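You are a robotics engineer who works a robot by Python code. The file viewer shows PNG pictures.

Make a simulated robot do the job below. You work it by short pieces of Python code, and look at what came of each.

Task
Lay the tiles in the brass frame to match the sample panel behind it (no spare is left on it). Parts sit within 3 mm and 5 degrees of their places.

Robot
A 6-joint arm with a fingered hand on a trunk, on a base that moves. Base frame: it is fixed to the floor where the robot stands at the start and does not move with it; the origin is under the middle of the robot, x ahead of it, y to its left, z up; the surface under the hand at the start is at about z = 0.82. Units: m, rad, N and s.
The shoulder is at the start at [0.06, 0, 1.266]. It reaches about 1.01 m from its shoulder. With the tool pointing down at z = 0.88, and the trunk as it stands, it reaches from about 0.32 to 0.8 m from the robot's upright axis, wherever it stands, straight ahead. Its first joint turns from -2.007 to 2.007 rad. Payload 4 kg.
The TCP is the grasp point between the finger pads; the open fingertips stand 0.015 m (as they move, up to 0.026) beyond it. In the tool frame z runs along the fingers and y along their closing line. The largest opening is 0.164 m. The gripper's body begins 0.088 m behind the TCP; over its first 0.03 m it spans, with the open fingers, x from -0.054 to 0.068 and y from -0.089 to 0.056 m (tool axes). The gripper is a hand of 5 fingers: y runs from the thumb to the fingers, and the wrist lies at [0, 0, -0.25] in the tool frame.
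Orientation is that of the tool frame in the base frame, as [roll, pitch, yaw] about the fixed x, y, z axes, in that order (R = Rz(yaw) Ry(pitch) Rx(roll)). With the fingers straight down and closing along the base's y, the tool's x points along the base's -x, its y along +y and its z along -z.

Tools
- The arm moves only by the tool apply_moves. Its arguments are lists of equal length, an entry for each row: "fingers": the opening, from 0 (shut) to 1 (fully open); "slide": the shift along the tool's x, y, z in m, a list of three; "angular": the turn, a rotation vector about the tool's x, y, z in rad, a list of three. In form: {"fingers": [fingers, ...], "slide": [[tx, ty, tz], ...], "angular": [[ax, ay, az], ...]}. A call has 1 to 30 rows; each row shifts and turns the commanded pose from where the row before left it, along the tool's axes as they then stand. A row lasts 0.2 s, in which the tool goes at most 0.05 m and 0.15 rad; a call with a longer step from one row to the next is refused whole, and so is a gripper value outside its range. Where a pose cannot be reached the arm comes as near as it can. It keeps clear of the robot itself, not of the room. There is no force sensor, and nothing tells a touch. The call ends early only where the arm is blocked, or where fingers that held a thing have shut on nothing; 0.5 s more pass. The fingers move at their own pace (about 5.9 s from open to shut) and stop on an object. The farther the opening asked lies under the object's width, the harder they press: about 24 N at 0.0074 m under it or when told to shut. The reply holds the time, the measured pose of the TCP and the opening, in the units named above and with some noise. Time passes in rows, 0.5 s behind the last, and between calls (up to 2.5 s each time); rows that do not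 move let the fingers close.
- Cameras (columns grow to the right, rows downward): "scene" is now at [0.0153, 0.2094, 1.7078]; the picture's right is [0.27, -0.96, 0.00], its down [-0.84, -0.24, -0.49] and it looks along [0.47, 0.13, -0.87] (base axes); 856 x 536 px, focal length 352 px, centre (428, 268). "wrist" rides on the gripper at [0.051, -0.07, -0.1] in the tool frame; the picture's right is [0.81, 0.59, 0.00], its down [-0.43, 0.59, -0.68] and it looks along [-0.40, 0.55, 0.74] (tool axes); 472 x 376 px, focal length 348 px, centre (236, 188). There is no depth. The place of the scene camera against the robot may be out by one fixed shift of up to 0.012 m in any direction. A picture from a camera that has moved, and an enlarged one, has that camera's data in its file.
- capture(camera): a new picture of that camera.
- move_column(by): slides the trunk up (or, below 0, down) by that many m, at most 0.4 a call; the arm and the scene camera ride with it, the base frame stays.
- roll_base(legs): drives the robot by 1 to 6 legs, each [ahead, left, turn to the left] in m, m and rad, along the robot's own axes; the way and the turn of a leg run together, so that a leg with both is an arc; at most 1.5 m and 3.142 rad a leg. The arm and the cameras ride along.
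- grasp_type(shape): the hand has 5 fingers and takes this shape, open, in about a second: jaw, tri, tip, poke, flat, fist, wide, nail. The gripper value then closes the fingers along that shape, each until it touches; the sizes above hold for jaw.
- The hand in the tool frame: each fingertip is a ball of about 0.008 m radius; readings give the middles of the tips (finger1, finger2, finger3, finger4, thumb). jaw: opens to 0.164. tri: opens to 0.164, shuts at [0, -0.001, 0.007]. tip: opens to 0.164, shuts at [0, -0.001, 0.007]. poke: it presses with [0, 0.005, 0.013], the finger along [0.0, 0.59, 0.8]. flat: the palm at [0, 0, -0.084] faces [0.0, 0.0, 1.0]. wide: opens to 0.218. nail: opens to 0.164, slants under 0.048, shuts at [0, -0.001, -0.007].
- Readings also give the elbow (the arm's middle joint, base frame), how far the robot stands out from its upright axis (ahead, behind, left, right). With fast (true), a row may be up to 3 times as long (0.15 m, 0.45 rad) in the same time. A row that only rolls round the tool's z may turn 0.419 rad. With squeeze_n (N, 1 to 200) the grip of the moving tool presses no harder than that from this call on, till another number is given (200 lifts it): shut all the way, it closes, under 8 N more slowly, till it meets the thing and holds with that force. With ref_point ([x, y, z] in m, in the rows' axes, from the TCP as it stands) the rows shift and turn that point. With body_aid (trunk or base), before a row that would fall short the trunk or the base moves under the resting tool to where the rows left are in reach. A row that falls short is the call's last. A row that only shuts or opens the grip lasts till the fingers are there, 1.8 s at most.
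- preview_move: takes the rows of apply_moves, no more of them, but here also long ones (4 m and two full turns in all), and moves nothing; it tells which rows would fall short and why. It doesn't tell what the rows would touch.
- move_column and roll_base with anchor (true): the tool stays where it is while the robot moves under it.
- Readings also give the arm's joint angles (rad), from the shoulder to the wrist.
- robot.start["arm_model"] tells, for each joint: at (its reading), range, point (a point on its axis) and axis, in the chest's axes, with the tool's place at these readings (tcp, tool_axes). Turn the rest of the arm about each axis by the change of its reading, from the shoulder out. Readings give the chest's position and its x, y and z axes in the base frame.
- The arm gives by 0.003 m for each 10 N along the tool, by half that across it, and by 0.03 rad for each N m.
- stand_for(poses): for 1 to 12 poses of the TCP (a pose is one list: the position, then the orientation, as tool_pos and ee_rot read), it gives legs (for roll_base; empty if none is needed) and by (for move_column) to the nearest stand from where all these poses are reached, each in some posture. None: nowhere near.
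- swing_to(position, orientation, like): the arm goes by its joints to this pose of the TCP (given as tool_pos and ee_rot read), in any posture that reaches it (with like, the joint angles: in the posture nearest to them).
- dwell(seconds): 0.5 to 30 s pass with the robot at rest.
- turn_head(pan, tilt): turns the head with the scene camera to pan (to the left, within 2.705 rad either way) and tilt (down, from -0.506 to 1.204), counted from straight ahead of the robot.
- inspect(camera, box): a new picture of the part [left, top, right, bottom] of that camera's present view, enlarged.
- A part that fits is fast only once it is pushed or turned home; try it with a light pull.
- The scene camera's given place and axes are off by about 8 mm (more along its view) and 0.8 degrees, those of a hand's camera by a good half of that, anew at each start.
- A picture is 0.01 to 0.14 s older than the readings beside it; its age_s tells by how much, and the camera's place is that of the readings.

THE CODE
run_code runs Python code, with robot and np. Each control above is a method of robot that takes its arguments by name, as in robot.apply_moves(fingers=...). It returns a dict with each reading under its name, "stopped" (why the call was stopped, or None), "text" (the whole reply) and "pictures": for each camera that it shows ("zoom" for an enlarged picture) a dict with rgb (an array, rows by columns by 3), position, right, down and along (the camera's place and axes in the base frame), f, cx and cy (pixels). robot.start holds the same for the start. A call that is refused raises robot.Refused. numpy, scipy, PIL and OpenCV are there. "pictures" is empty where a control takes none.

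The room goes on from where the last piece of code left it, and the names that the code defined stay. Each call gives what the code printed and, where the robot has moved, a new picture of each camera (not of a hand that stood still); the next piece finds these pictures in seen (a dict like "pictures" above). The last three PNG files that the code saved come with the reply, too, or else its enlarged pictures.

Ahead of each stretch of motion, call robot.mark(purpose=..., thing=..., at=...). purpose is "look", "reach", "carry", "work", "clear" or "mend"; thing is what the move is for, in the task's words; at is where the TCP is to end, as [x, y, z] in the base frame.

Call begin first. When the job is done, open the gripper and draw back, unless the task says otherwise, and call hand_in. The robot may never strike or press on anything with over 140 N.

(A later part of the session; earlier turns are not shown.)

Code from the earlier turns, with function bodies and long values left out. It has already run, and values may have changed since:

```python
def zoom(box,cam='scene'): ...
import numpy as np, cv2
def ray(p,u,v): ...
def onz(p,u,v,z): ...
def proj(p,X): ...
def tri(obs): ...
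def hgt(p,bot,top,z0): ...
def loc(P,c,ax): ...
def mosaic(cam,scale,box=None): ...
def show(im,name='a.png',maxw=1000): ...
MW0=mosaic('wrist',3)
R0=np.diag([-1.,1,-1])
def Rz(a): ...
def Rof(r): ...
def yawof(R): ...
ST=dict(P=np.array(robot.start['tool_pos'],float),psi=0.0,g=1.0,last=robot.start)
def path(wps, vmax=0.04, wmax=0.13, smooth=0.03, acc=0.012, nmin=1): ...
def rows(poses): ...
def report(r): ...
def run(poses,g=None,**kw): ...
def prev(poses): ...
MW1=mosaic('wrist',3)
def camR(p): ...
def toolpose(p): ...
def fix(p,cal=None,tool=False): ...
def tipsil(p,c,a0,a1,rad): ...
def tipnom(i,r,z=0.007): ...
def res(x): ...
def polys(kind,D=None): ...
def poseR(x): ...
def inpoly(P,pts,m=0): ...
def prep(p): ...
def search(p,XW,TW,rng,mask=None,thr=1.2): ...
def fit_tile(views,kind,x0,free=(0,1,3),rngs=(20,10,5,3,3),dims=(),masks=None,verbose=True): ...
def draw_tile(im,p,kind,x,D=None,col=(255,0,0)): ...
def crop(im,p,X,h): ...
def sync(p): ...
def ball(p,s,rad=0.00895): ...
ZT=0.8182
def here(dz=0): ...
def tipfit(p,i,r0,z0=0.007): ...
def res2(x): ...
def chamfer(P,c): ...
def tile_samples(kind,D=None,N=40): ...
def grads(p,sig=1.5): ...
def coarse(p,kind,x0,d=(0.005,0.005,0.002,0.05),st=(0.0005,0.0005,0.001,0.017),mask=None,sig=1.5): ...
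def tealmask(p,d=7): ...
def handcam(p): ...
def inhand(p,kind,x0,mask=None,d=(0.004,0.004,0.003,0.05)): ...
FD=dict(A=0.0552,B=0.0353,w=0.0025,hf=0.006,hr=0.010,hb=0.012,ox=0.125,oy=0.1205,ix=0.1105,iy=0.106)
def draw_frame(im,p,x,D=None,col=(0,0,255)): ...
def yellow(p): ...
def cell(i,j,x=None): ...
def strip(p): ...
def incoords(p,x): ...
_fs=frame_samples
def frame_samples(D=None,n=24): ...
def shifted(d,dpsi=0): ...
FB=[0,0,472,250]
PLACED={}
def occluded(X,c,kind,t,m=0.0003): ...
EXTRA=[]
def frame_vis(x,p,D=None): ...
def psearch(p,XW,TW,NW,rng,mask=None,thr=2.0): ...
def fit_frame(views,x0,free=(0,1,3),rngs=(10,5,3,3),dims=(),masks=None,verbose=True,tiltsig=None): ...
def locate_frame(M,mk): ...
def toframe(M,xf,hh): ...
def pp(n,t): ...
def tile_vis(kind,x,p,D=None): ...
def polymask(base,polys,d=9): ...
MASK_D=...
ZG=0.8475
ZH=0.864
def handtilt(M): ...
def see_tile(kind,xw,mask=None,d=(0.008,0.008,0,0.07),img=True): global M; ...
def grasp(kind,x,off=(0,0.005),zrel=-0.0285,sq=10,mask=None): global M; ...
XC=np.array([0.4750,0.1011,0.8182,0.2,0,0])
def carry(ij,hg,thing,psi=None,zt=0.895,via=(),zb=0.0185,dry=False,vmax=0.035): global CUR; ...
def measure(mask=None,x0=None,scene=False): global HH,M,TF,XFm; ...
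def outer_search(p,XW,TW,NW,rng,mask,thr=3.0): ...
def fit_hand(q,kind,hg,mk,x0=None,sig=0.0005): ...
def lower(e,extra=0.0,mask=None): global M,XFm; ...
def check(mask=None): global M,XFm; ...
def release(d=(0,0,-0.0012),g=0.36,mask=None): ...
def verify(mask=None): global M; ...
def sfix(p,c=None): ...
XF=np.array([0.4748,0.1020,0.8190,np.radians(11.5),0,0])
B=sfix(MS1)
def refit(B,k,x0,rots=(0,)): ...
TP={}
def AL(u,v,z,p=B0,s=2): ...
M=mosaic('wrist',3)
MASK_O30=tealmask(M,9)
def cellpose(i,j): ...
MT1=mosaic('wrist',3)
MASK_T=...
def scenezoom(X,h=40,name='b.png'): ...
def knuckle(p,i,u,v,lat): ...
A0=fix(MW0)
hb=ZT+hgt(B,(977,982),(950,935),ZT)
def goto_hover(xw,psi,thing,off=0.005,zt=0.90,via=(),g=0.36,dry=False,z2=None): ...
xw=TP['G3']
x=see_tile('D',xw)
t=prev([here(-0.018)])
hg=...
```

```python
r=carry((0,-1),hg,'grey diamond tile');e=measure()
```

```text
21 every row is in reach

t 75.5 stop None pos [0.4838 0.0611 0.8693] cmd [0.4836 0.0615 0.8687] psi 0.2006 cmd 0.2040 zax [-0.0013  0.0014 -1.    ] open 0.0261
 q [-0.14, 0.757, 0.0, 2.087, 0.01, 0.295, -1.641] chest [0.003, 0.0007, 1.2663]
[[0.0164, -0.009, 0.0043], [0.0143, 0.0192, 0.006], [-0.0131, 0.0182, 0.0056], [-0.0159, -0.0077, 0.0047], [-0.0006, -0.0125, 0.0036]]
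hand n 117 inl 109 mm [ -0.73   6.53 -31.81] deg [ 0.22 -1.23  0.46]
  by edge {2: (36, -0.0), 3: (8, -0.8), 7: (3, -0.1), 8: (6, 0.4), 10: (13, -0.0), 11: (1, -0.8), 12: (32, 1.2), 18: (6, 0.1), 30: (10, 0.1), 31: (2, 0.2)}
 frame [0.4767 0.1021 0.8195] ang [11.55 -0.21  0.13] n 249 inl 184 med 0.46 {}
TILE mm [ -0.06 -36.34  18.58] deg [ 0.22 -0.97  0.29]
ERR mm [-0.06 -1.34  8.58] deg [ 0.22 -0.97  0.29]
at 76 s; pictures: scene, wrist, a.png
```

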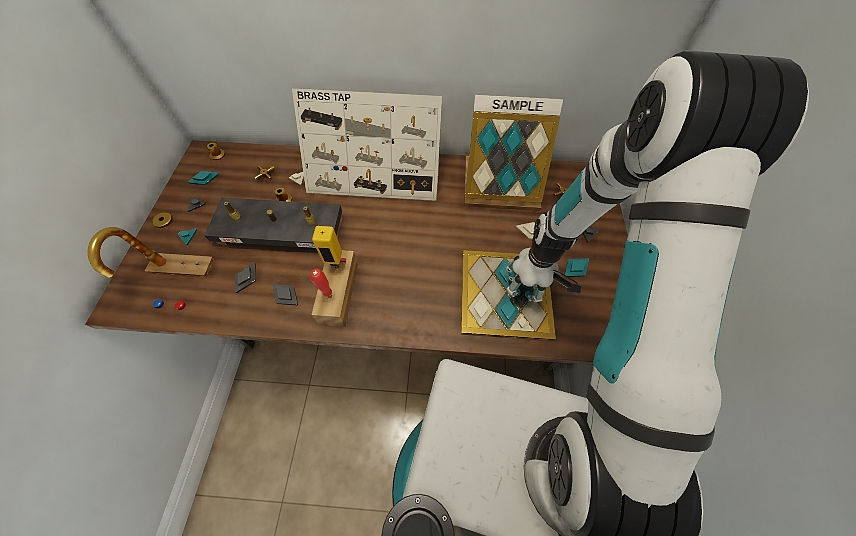

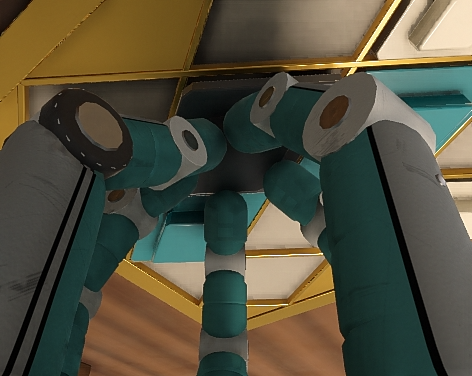

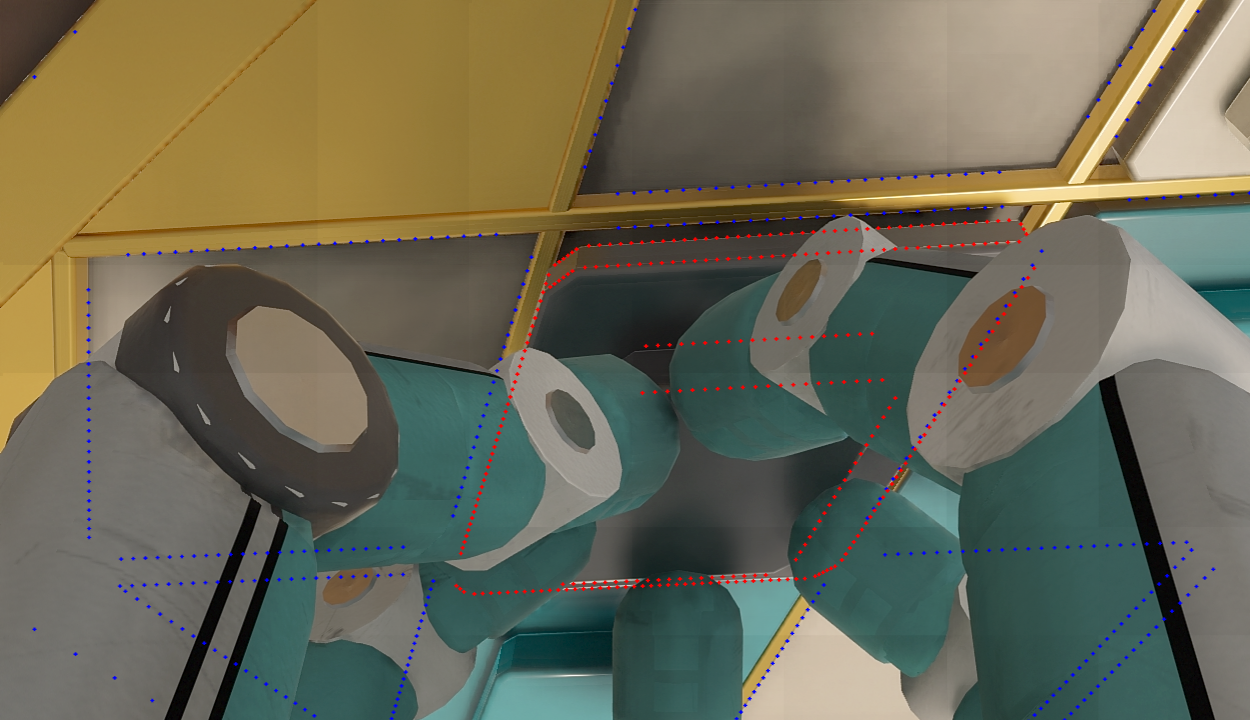

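```python
e=lower(e,0.0003)
```

```text
t 76.8 stop None pos [0.4837 0.0636 0.8607] cmd [0.4834 0.0628 0.8598] psi 0.2006 cmd 0.2002 zax [-0.0017  0.0033 -1.    ] open 0.0261
 q [-0.145, 0.78, 0.0, 2.08, 0.014, 0.279, -1.641] chest [0.0026, 0.0002, 1.2664]
[[0.0167, -0.0099, 0.0057], [0.0154, 0.0188, 0.0048], [-0.0129, 0.0183, 0.0054], [-0.0159, -0.0087, 0.0049], [-0.0006, -0.0125, 0.0036]]
 frame [0.4743 0.1033 0.818 ] ang [11.56 -0.24  0.03] n 243 inl 192 med 0.31 {}
ERR if unmoved in hand mm [-0.14  1.26  0.26] deg [ 0.2  -0.85  0.33]
at 77 s; pictures: scene, wrist, a.png
```

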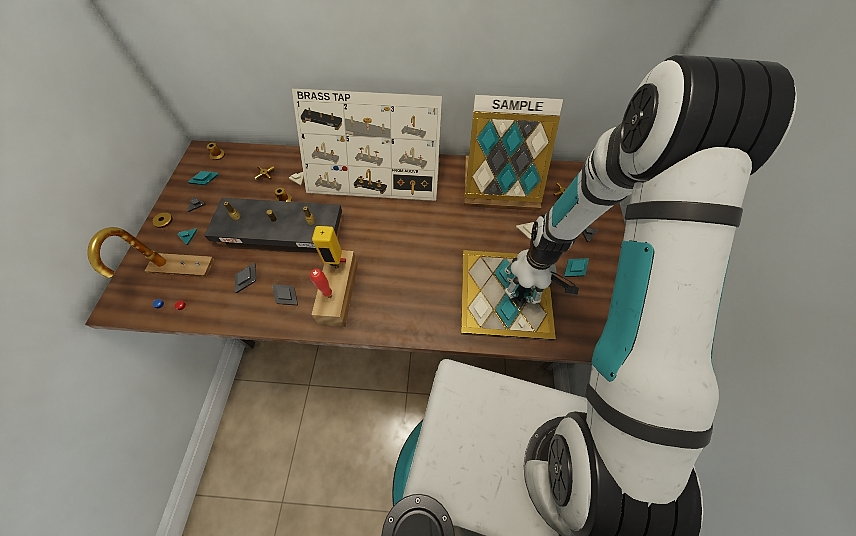

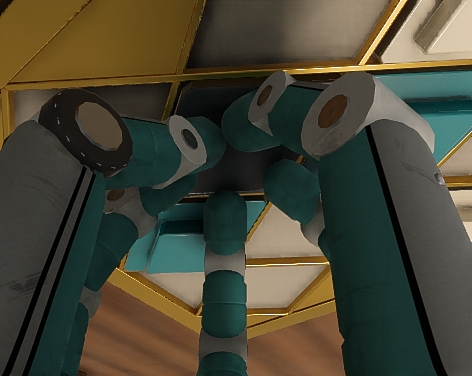

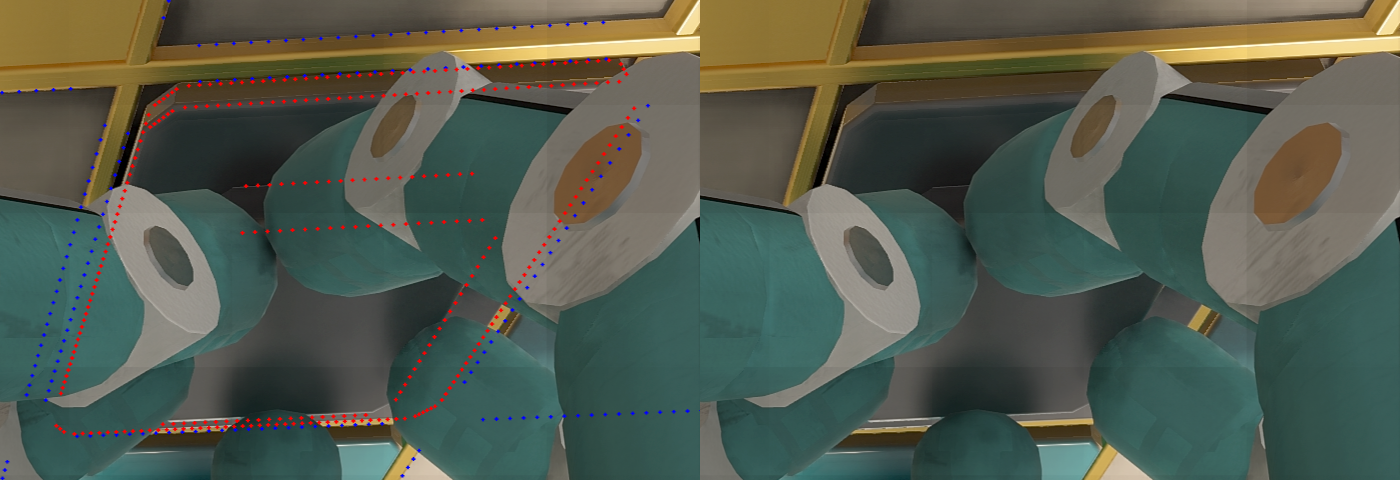

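```python
release((0,-0.0006,-0.0005),g=0.30,mask=MASK_O30)
```

```text
t 77.8 stop None pos [0.483  0.0628 0.8596] cmd [0.4835 0.0622 0.8593] psi 0.2006 cmd 0.2002 zax [-0.0013  0.0014 -1.    ] open 0.0486
 q [-0.145, 0.785, 0.0, 2.075, 0.012, 0.279, -1.639] chest [0.0029, 0.0007, 1.2662]
 frame [0.4748 0.1015 0.82  ] ang [11.57 -0.55 -0.13] n 232 inl 193 med 0.29 {}
 fit D [ 0.0003 -0.0344  0.01  ] ang [-0.48  0.    0.  ] n 145 inl 136 med 0.35 {}
 fit D [ 0.0002 -0.0345  0.0101] ang [-0.51  0.    0.  ] n 145 inl 138 med 0.35 {}
 fit D [ 0.0003 -0.0342  0.0098] ang [-0.52  0.22 -0.15] n 146 inl 138 med 0.30 {}
at 78 s; pictures: scene, wrist, a.png
```

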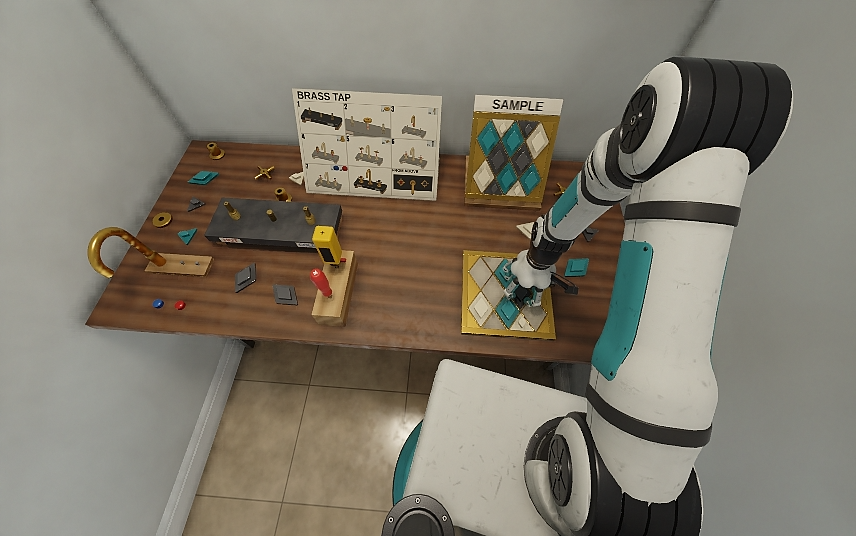

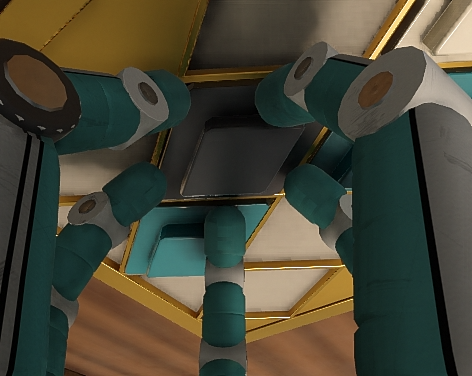

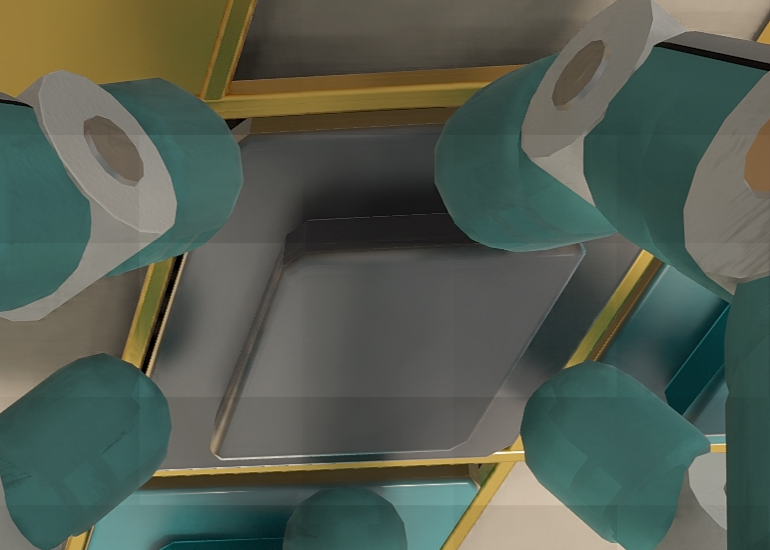

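```python
def grasp(kind,x,off=(0,0.005),zrel=-0.0285,sq=10,mask=None,phi=0.0):
    global M
    psi=ST['psi']+(x[3]-phi+np.pi)%(2*np.pi)-np.pi;Rt=toolpose(M)[1]@R0;Rt=Rz(ST['psi']-yawof(toolpose(M)[1]))@Rt
    t=ST['P']+Rt@x[:3]-Rz(psi)@[off[0],off[1],zrel];z0=ST['P'][2]
    ps=[[t[0],t[1],z0+(t[2]-z0)*s,psi] for s in (0.2,0.55,0.85,1.0,1.0)]
    txt=prev(ps);assert txt.startswith('every'),txt
    r=run(ps,[ST['g']]*4+[0.0],squeeze_n=sq);print(r['fingertips'])
    M=mosaic('wrist',3,FB);mk=(MASK_D if mask is None else mask)[:750];q=handcam(M)
    if kind=='D': h,h6,q=inhand(M,kind,[off[0],off[1],zrel-0.0015,phi],mk,d=(0.003,0.003,0.002,0.05))
    else:
        h=coarse(q,kind,[off[0],off[1],-0.0303,phi],d=(0.004,0.004,0,0.07),mask=mk);h=fit_tile([q],kind,h,rngs=(6,4,3),masks=[mk])
    show(draw_tile(np.clip(255*(M['rgb']/255.)**0.7,0,255).astype(np.uint8),q,kind,h)[100:700,350:1100],'a.png');return h
def goto_hover(xw,psi,thing,off=(0,0.005),zt=0.90,via=(),g=0.36,dry=False,z2=None):
    t=np.array([xw[0],xw[1],0])-Rz(psi)@[off[0],off[1],0];P=ST['P']
    w=[[P[0],P[1],zt,ST['psi']]]+list(via)+[[t[0],t[1],z2 or zt,psi],[t[0],t[1],ZH,psi]]
    ps=path(w,smooth=0.05);txt=prev(ps);print(len(ps),txt.split('fingertips')[0])
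    if dry or not txt.startswith('every row'): return ps
    robot.mark(purpose='reach',thing=thing,at=[float(t[0]),float(t[1]),ZG])
    return run(ps,[ST['g']]*2+[g]*(len(ps)-2))
xw=TP['g2'];PHI=np.radians(108);OFF=0.0023*np.array([np.cos(np.radians(18)),np.sin(np.radians(18))])
r=goto_hover(xw,xw[3]-PHI+0.004,'grey triangle tile',off=OFF,g=0.30);x=see_tile('T',xw,MASK_O30)
```

```text
13 every row is in reach

t 80.9 stop None pos [ 0.743  -0.1025  0.8648] cmd [ 0.744  -0.1021  0.864 ] psi -0.8086 cmd -0.8072 zax [-0.0009  0.0047 -1.    ] open 0.0489
 q [0.152, 1.258, 0.0, 0.984, 0.005, 0.897, -0.918] chest [0.0026, 0.0, 1.2658]
 fit T [ 0.0032  0.0019 -0.0458] ang [107.84  -0.18  -0.08] n 167 inl 133 med 0.51 {}
 fit T [ 0.003   0.0017 -0.0453] ang [107.85  -0.18  -0.08] n 167 inl 158 med 0.16 {}
at 81 s; pictures: scene, wrist, a.png
```

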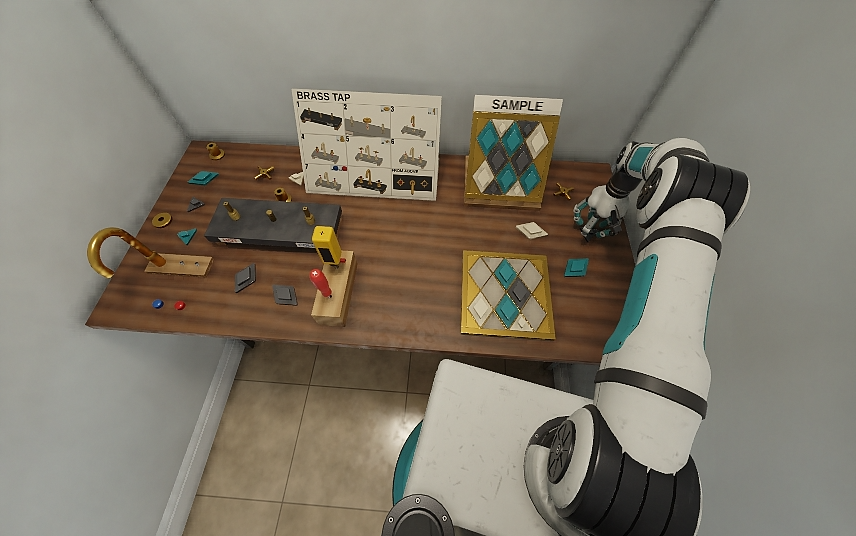

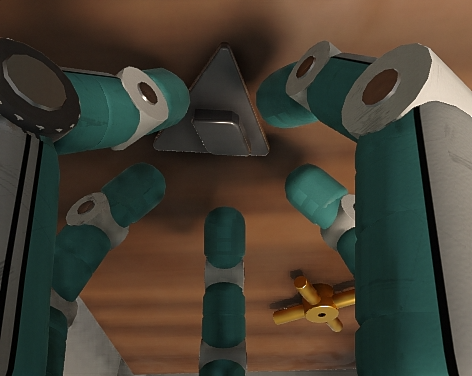

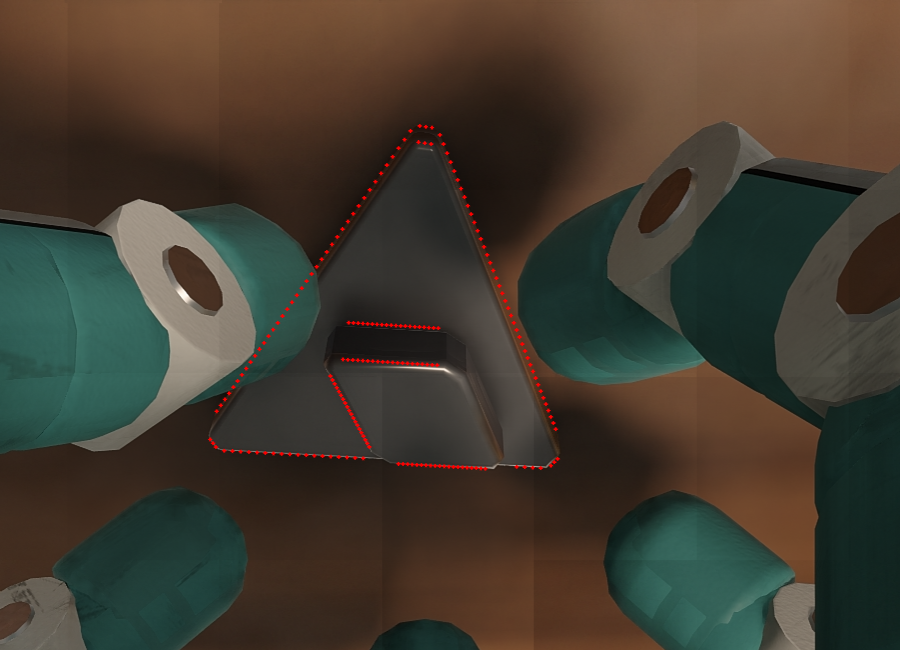

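```python
z=scenezoom(XF[:3],70)
hg=grasp('T',x,off=OFF,mask=MASK_T,phi=PHI)
```

```text
t 84.2 stop None pos [ 0.7464 -0.1014  0.8503] cmd [ 0.7453 -0.1019  0.8472] psi -0.8096 cmd -0.8097 zax [ 0.0026  0.0039 -1.    ] open 0.013
 q [0.15, 1.3, 0.0, 0.944, 0.005, 0.894, -0.916] chest [0.0024, 0.0001, 1.2658]
[[0.0088, -0.0018, 0.0046], [0.0103, 0.0124, 0.0063], [-0.0083, 0.0105, 0.0043], [-0.0126, -0.0038, 0.0061], [-0.0007, -0.0118, 0.0059]]
 fit T [ 0.003   0.0038 -0.0303] ang [108.36   0.     0.  ] n 37 inl 29 med 0.68 {}
at 84 s; pictures: scene, wrist, b.png, a.png
```

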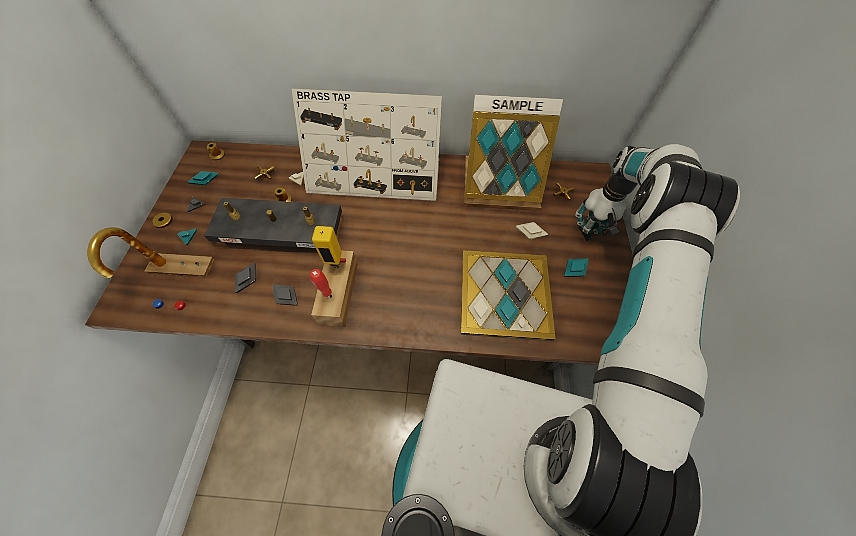

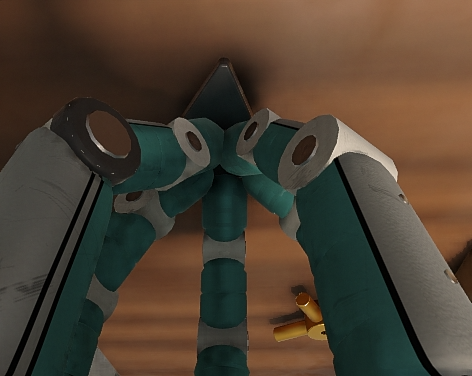

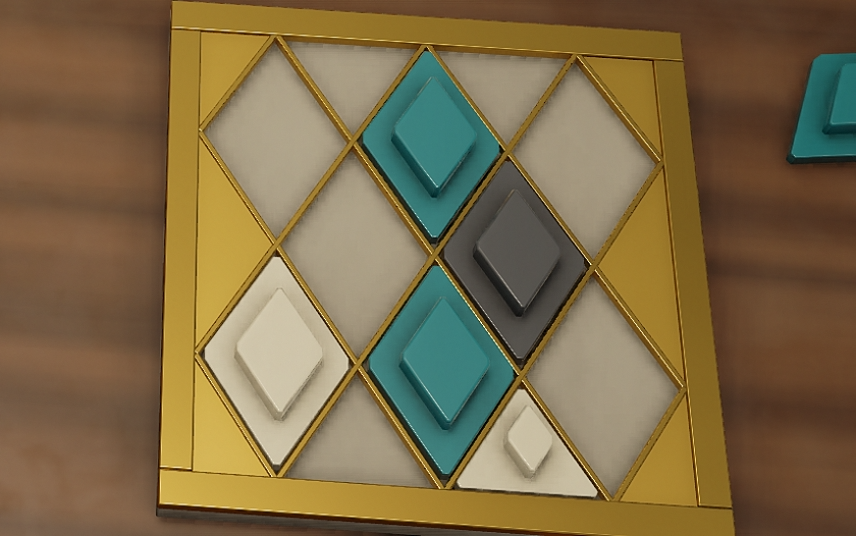

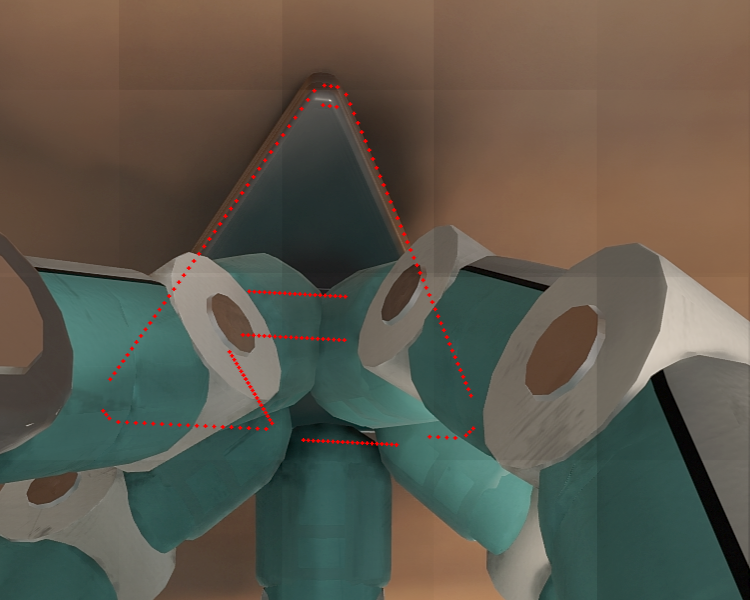

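```python
q=handcam(M);mk=MASK_T[:750]
hg=fit_tile([q],'T',[0.0025,0.002,-0.0303,PHI],rngs=(3,3,2),masks=[mk])
def bright(p): return np.clip(255*(p['rgb']/255.)**0.7,0,255).astype(np.uint8)
im=bright(M);show(cv2.resize(np.hstack([draw_tile(im.copy(),q,'T',hg)[150:560,520:800],im[150:560,520:800]]),None,fx=2,fy=2,interpolation=cv2.INTER_CUBIC),'a.png',1200)
ps=carry((2,-1),hg,'grey triangle tile',psi=XC[3]+np.pi,dry=True);print(ps[-1])
```

```text
fit T [ 0.0023  0.0024 -0.0303] ang [109.25   0.     0.  ] n 44 inl 43 med 0.04 {}
25 every row is in reach

[0.5698 0.0816 0.8683 1.4398]
at 84 s; pictures: scene, wrist, a.png
```

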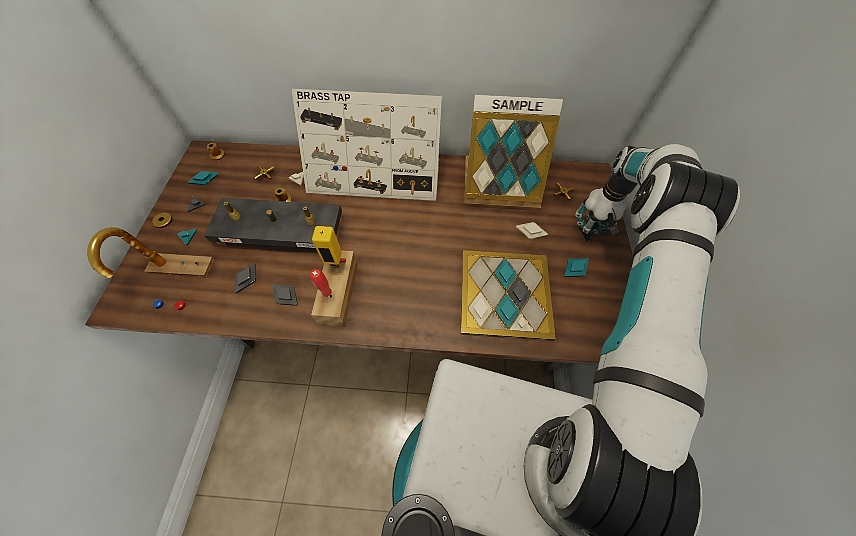

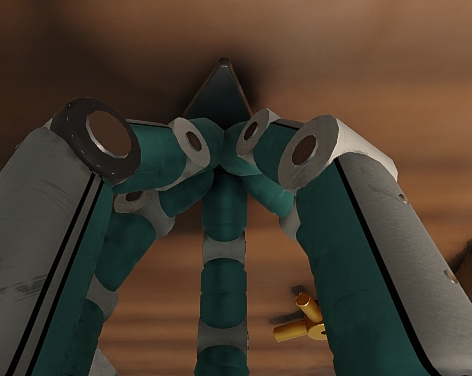

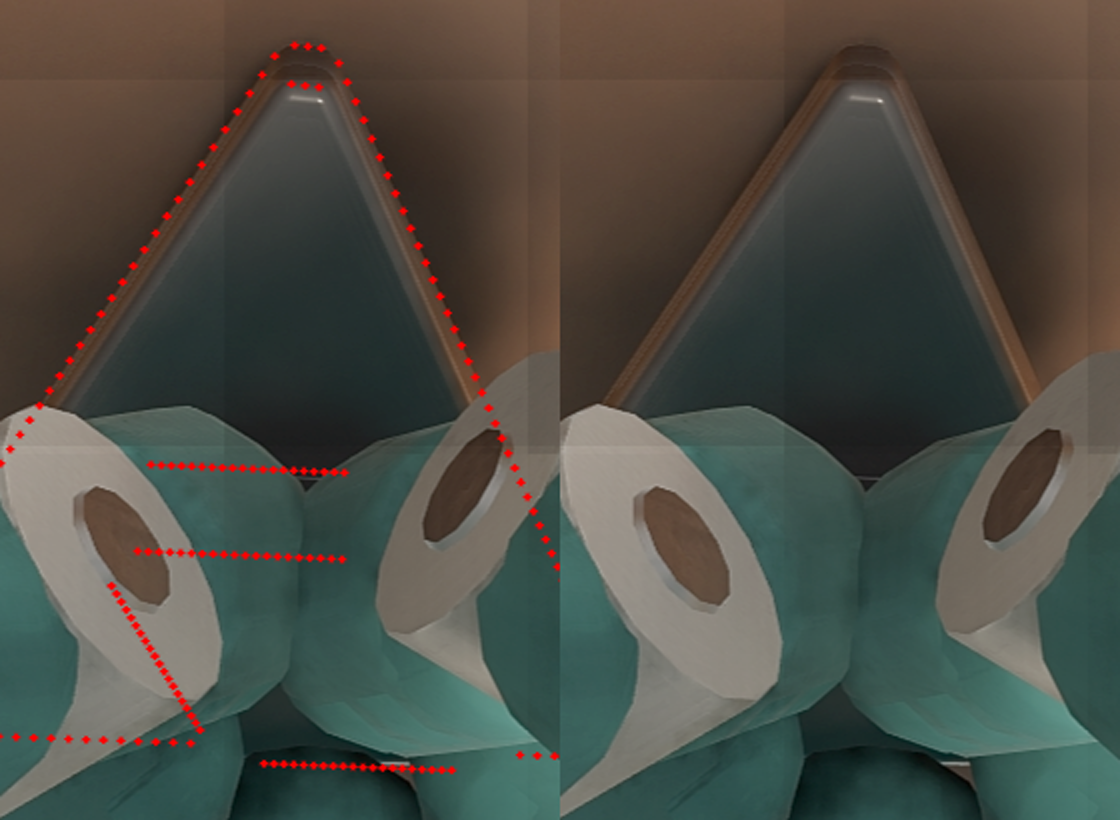

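```python
robot.mark(purpose='carry',thing='grey triangle tile',at=[float(ps[-1,0]),float(ps[-1,1]),0.860])
r=run(ps[:3],0.0);print(r['fingertips'])
M=mosaic('wrist',3,[0,0,310,245]);q=handcam(M);hl=fit_hand(q,'T',hg,MASK_T[:735,:930])
if r['opening']>0.007 and abs(hl[2]-hg[2])<0.0025 and np.abs(hl[4:]).max()<0.08:
    r=run(ps[3:],0.0);print(r['fingertips']);e=measure(MASK_T,scene=True)
else: show(draw_tile(bright(M),q,'T',hl),'a.png')
```

```text
t 85.2 stop None pos [ 0.7449 -0.1026  0.8658] cmd [ 0.7453 -0.1019  0.8632] psi -0.8096 cmd -0.8097 zax [ 0.0013  0.0053 -1.    ] open 0.0121
 q [0.152, 1.265, 0.0, 0.97, 0.005, 0.902, -0.916] chest [0.0024, 0.0001, 1.2658]
[[0.0078, -0.002, 0.0059], [0.0088, 0.01, 0.0058], [-0.0083, 0.0111, 0.0059], [-0.0126, -0.0038, 0.0061], [-0.0002, -0.0102, 0.0046]]
hand n 45 inl 44 mm [  2.22   2.15 -30.13] deg [108.41  -0.93   0.35]
  by edge {0: (16, 0.0), 1: (23, -0.0), 6: (3, -0.3), 16: (3, 0.0)}
t 89.8 stop None pos [0.5699 0.0829 0.8672] cmd [0.5698 0.0816 0.8683] psi 1.4336 cmd 1.4398 zax [ 0.0009  0.0019 -1.    ] open 0.0121
 q [-0.157, 0.876, 0.0, 1.794, 0.009, 0.468, -2.857] chest [0.0025, 0.0015, 1.2674]
[[0.0078, -0.002, 0.0059], [0.0088, 0.01, 0.0058], [-0.0083, 0.0111, 0.0059], [-0.0126, -0.0038, 0.0061], [-0.0002, -0.0102, 0.0046]]
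hand n 45 inl 45 mm [  2.26   2.21 -30.3 ] deg [108.46  -0.7    0.2 ]
  by edge {0: (16, 0.0), 1: (23, -0.0), 6: (3, -0.2), 16: (3, 0.9)}
 frame [0.4712 0.1011 0.8168] ang [11.56  0.11 -0.06] n 135 inl 124 med 0.21 {}
TILE mm [ 93.53 -36.05  20.63] deg [179.04  -0.35  -0.54]
ERR mm [ 6.03 -1.05 10.63] deg [-0.96 -0.35 -0.54]
at 90 s; pictures: scene, wrist, a.png, b.png
```

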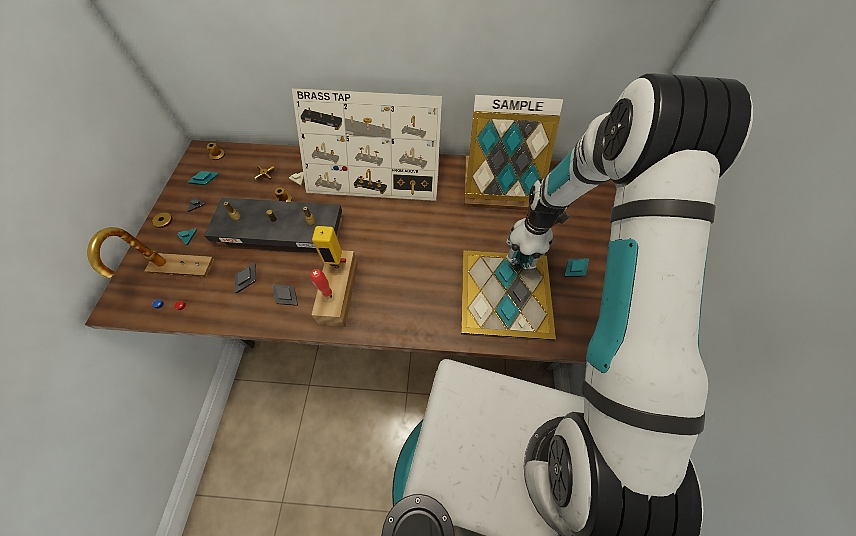

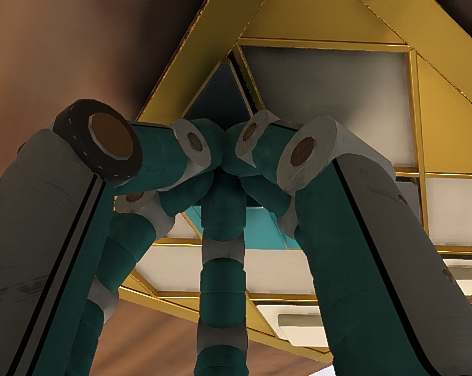

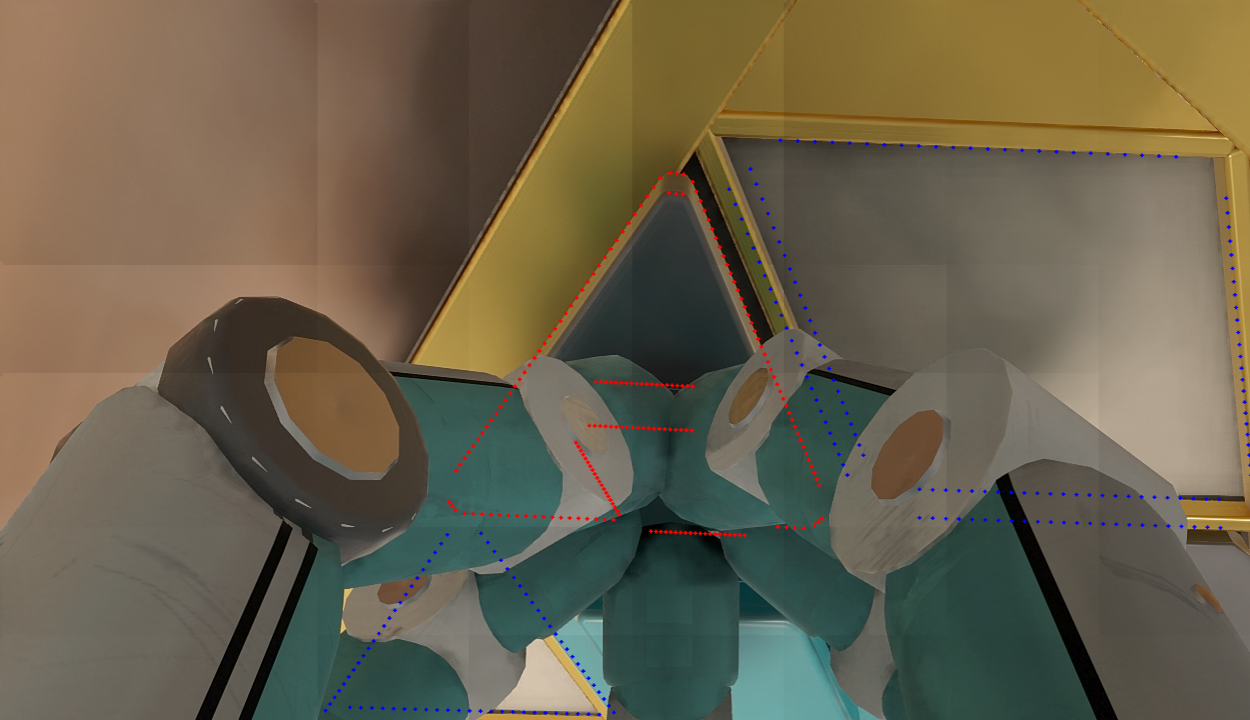

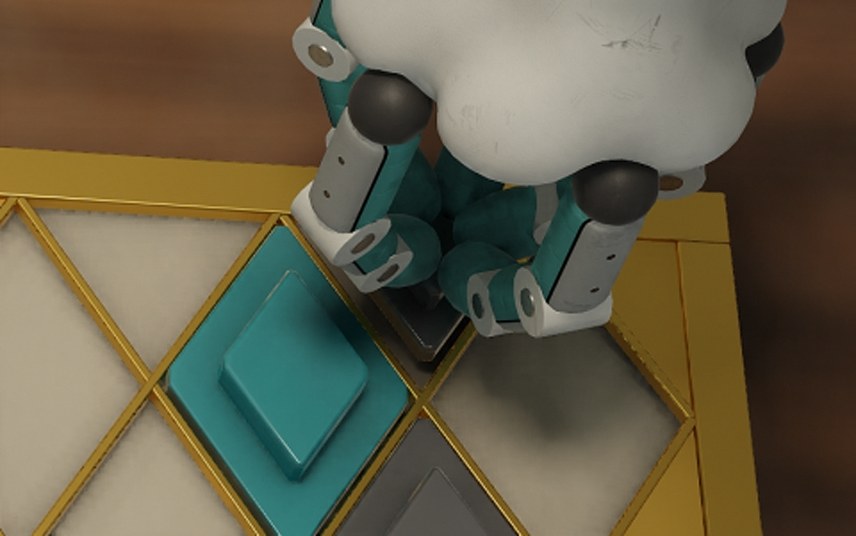

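```python
def frame_samples(D=None,n=24):
    X,T,Nn,lab=_fs(D,n);X[lab==3,2]=(D or FD)['hf'];return X,T,Nn,lab
def frame_vis(x,p,D=None):
    X,T,Nn,lab=frame_samples(D);c=poseR(x).T@(p['position']-x[:3]);V=c-X;V/=np.linalg.norm(V,axis=1)[:,None];f=(V*Nn).sum(1)
    w=np.where(lab%2==0,f<=0,f>0)*np.where(lab>=2,0.4,1.0)
    for (i,j) in PLACED: w[occluded(X,c,'D' if abs(i)<2 else 'T',cellpose(i,j),0.0008)]=0
    for k,t in EXTRA: w[occluded(X,c,k,t,0.0003)]=0
    return w
def fscore(Y,x,mk):
    X,T,Nn,lab=frame_samples();R=poseR(x);w=frame_vis(x,Y);e,n,ok=psearch(Y,X@R.T+x[:3],T@R.T,Nn@R.T,4,mk);d=np.linalg.norm(X@R.T+x[:3]-Y['position'],axis=1)
    return ((w>0)*ok*(np.abs(((proj(Y,X@R.T+x[:3])-e)*n).sum(1))<2.5)*(0.15/d)**2).sum()
def locate_frame(M,mk,R=0.0025):
    Y=yellow(strip(fix(M)));res=[]
    for d in [(0,0),(R,0),(-R,0),(0,R),(0,-R),(R,R),(-R,-R),(R,-R),(-R,R)]:
        xf=fit_frame([Y],XF+[d[0],d[1],0,0,0,0],rngs=(25,16,10),masks=[mk],verbose=False);xf=fit_frame([Y],xf,free=(0,1,2,3),rngs=(14,8,4),masks=[mk],verbose=False);res.append((fscore(Y,xf,mk),xf))
    print(' scores',[int(s) for s,_ in res]);xf=max(res,key=lambda a:a[0])[1]
    return fit_frame([Y],xf,free=(0,1,2,3,4,5),rngs=(5,3),masks=[mk],tiltsig=0.002)
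e=measure(MASK_T)
```

```text
hand n 45 inl 45 mm [  2.27   2.22 -30.32] deg [108.45  -0.66   0.15]
  by edge {0: (16, 0.0), 1: (23, -0.0), 6: (3, -0.2), 16: (3, 1.6)}
 scores [73, 94, 73, 84, 95, 83, 72, 95, 73]
 frame [0.4763 0.1    0.8198] ang [11.74 -0.32 -0.13] n 170 inl 142 med 0.35 {}
TILE mm [ 88.61 -34.36  17.37] deg [178.85   0.14  -0.52]
ERR mm [1.11 0.64 7.37] deg [-1.15  0.14 -0.52]
at 90 s; pictures: a.png
```

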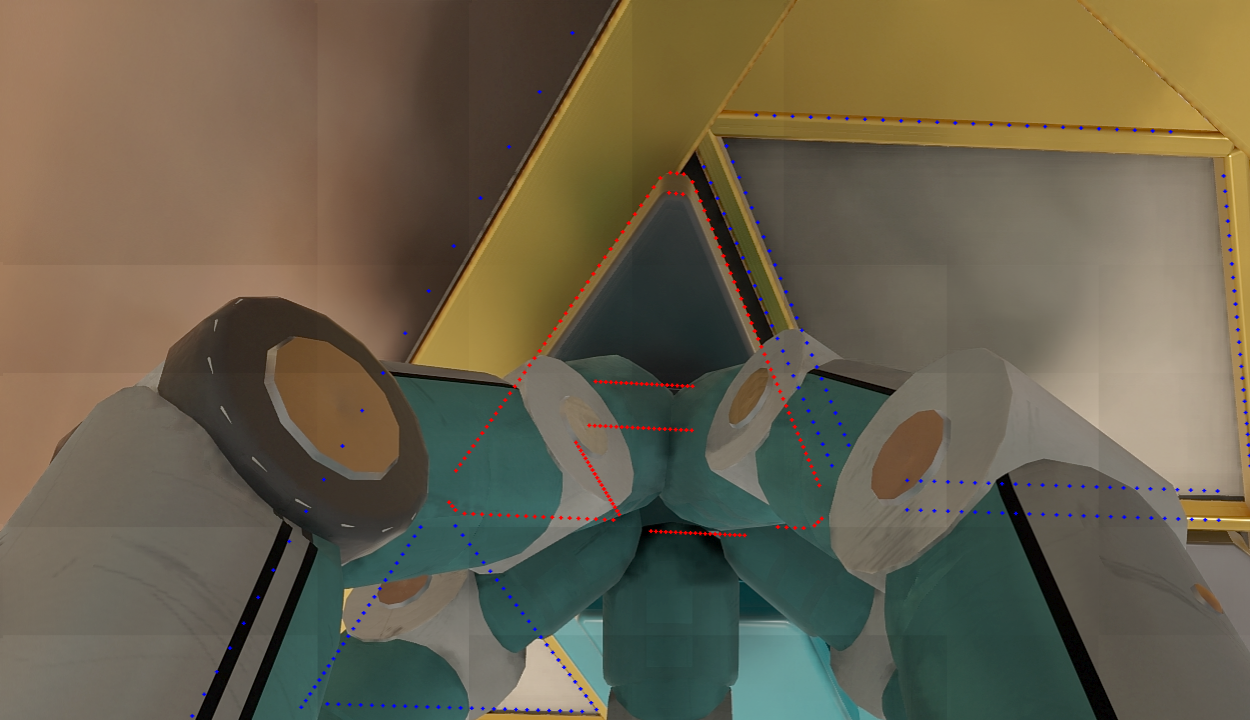

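```python
mk=MASK_T[:900];Y=yellow(strip(fix(M)));EXTRA[:]=[('T',toframe(M,XF,HH))]
x=np.array([0.4728,0.1022,0.8186,XF[3],0,0])
im=np.clip(Y['sm']*2.2,0,255).astype(np.uint8);im[mk>0,1]//=2
draw_frame(im,Y,x)
X,T,Nn,lab=frame_samples();R=poseR(x);w=frame_vis(x,Y);ee,n,ok=psearch(Y,X@R.T+x[:3],T@R.T,Nn@R.T,16,mk)
for u,v in ee[ok&(w>0)]: cv2.circle(im,(int(u),int(v)),2,(255,0,0),-1)
show(im,'a.png',1416);print(toolpose(M))
```

```text
(array([0.572 , 0.0819, 0.8678]), array([[-0.1368, -0.9906, -0.0003],
       [-0.9906,  0.1368,  0.0029],
       [-0.0029,  0.0007, -1.    ]]))
at 90 s; pictures: a.png
```

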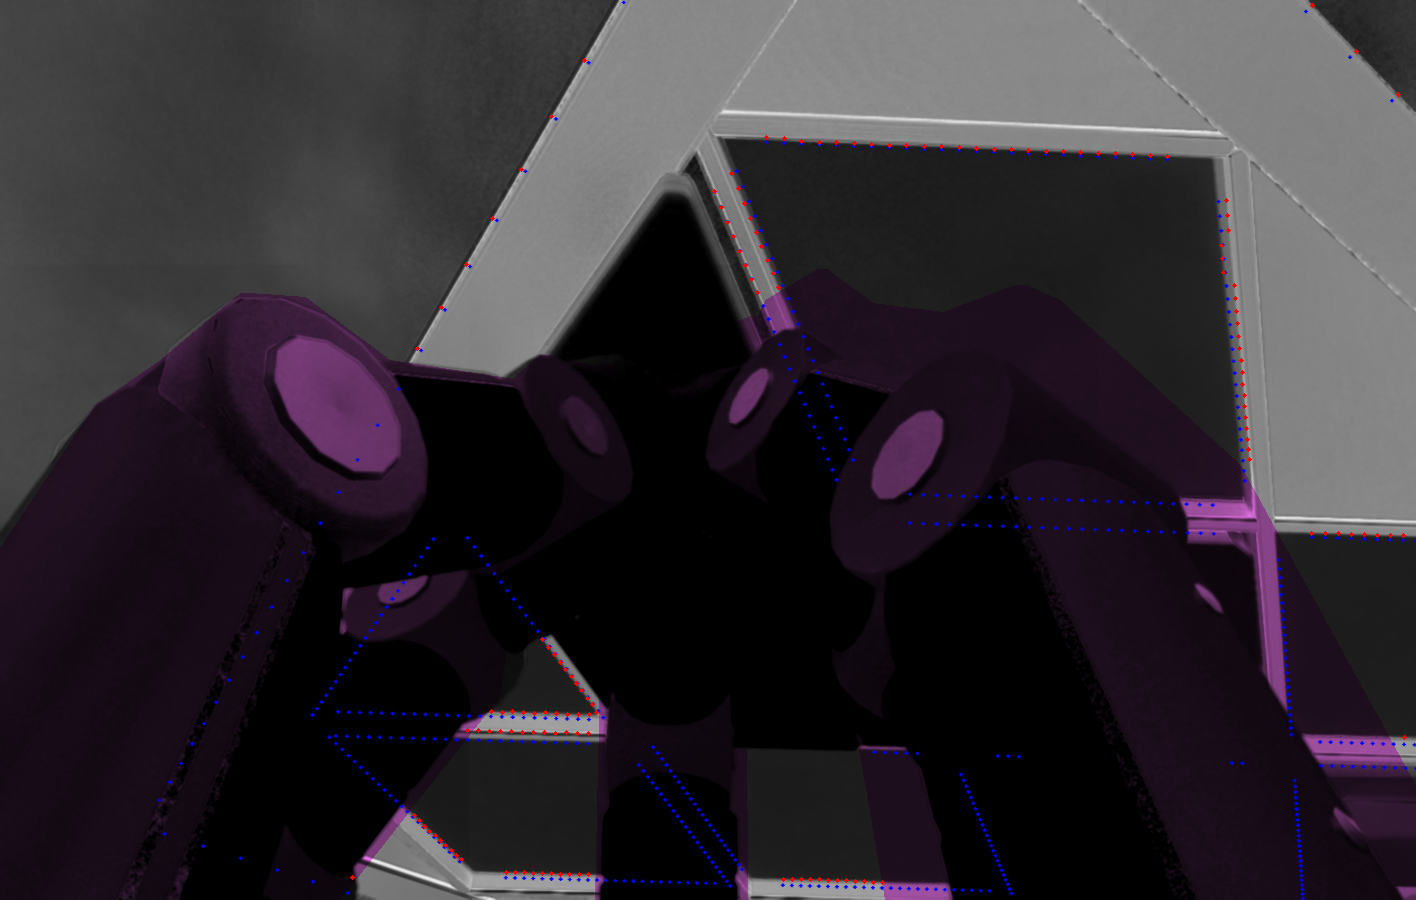

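```python
_y=yellow
def yellow(p):
    q=_y(p);y=cv2.GaussianBlur(np.clip(q['sm'][...,0],14,46),(0,0),0.7);q['sm']=np.dstack([y,y,y]);return q
_fv=frame_vis
def frame_vis(x,p,D=None):
    w=_fv(x,p,D);X=frame_samples(D)[0];d=np.linalg.norm(X@poseR(x).T+x[:3]-p['position'],axis=1)
    return w*np.clip((max(d.min(),0.14)/d)**2,0.25,1)
def locate_frame(M,mk,R=0.002):
    Y=yellow(strip(fix(M)));res=[]
    for d in [(0,0),(R,0),(-R,0),(0,R),(0,-R),(R,R),(-R,-R),(R,-R),(-R,R)]:
        xf=fit_frame([Y],XF+[d[0],d[1],0,0,0,0],rngs=(20,),masks=[mk],verbose=False);xf=fit_frame([Y],xf,free=(0,1,2,3,4,5),rngs=(20,14,8,4),masks=[mk],verbose=False,tiltsig=0.003);res.append((fscore(Y,xf,mk),xf))
    print(' scores',[int(s) for s,_ in res]);xf=max(res,key=lambda a:a[0])[1]
    return fit_frame([Y],xf,free=(0,1,2,3,4,5),rngs=(5,3),masks=[mk],tiltsig=0.003)
MASK_T2=polymask(np.zeros_like(MASK_T),[[(0,530),(100,398),(160,365),(238,290),(305,298),(390,358),(505,372),(540,350),(620,350),(680,380),(760,340),(795,325),(845,358),(925,365),(985,345),(1190,490),(1190,550),(1416,850),(1416,1128),(955,1128),(905,745),(860,745),(825,650),(745,560),(745,1128),(595,1128),(595,600),(520,660),(350,880),(330,1128),(0,1128)]],7)
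e=measure(MASK_T2)
```

```text
hand n 45 inl 45 mm [  2.26   2.23 -30.32] deg [108.48  -0.65   0.18]
  by edge {0: (18, 0.0), 1: (21, 0.0), 6: (3, -0.2), 16: (3, 1.5)}
 scores [121, 121, 121, 120, 121, 121, 121, 121, 121]
 frame [0.4738 0.102  0.818 ] ang [11.63 -0.35 -0.59] n 208 inl 206 med 0.24 {}
TILE mm [ 90.9  -36.69  18.34] deg [178.98   0.24  -0.06]
ERR mm [ 3.4  -1.69  8.34] deg [-1.02  0.24 -0.06]
at 90 s; pictures: a.png
```

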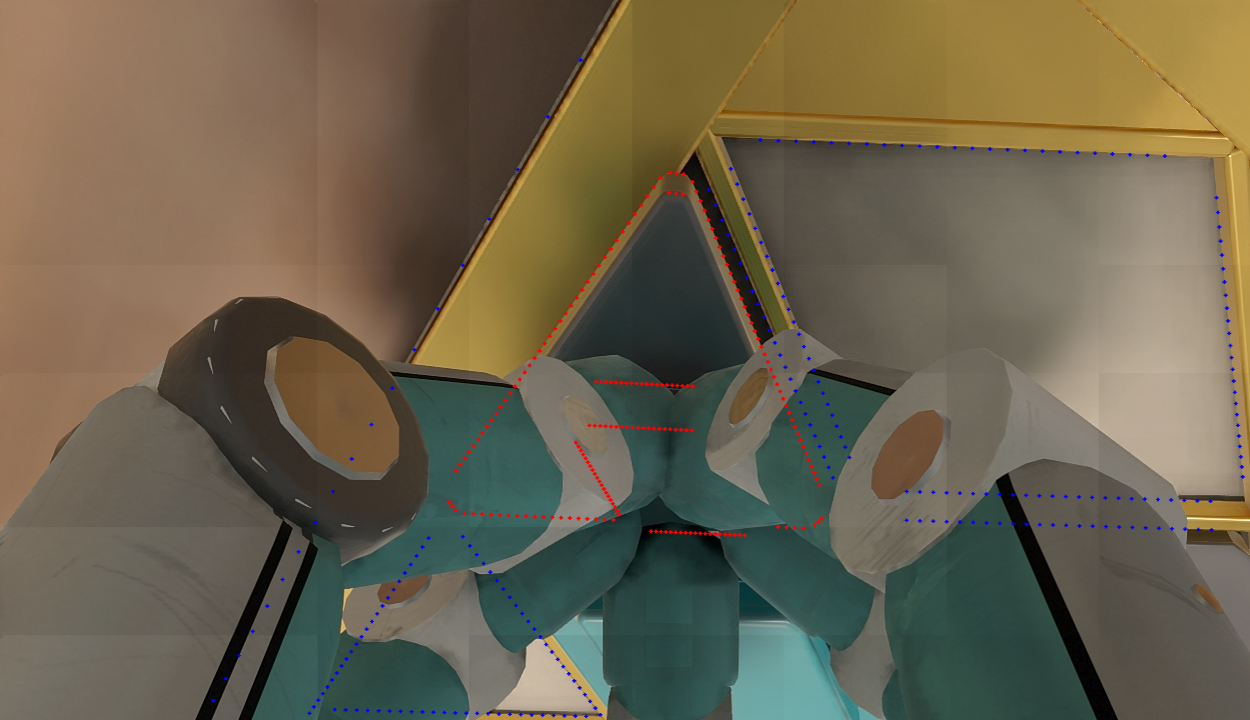

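```python
def nudge(e,dz):
    d=-e[:3];return run([shifted([d[0]*s,d[1]*s,dz*s],-e[3]*s) for s in (0.6,1.0)],0.0)
r=nudge(e,-0.002);e=measure(MASK_T2)
```

```text
t 90.5 stop None pos [0.5664 0.0826 0.8666] cmd [0.5661 0.0826 0.8663] psi 1.4496 cmd 1.4577 zax [-0.0012  0.0032 -1.    ] open 0.0121
 q [-0.159, 0.876, 0.0, 1.805, 0.005, 0.461, -2.866] chest [0.0023, 0.0015, 1.2674]
hand n 45 inl 45 mm [  2.23   2.15 -30.34] deg [108.5   -0.93   0.32]
  by edge {0: (18, 0.0), 1: (21, 0.0), 6: (3, -0.1), 16: (3, 1.2)}
 scores [125, 126, 125, 70, 125, 70, 125, 127, 125]
 frame [0.472  0.1008 0.8198] ang [11.68 -0.35 -0.3 ] n 209 inl 204 med 0.27 {}
TILE mm [ 87.57 -35.31  16.13] deg [179.91  -0.1   -0.41]
ERR mm [ 0.07 -0.31  6.13] deg [-0.09 -0.1  -0.41]
at 91 s; pictures: scene, wrist, a.png
```

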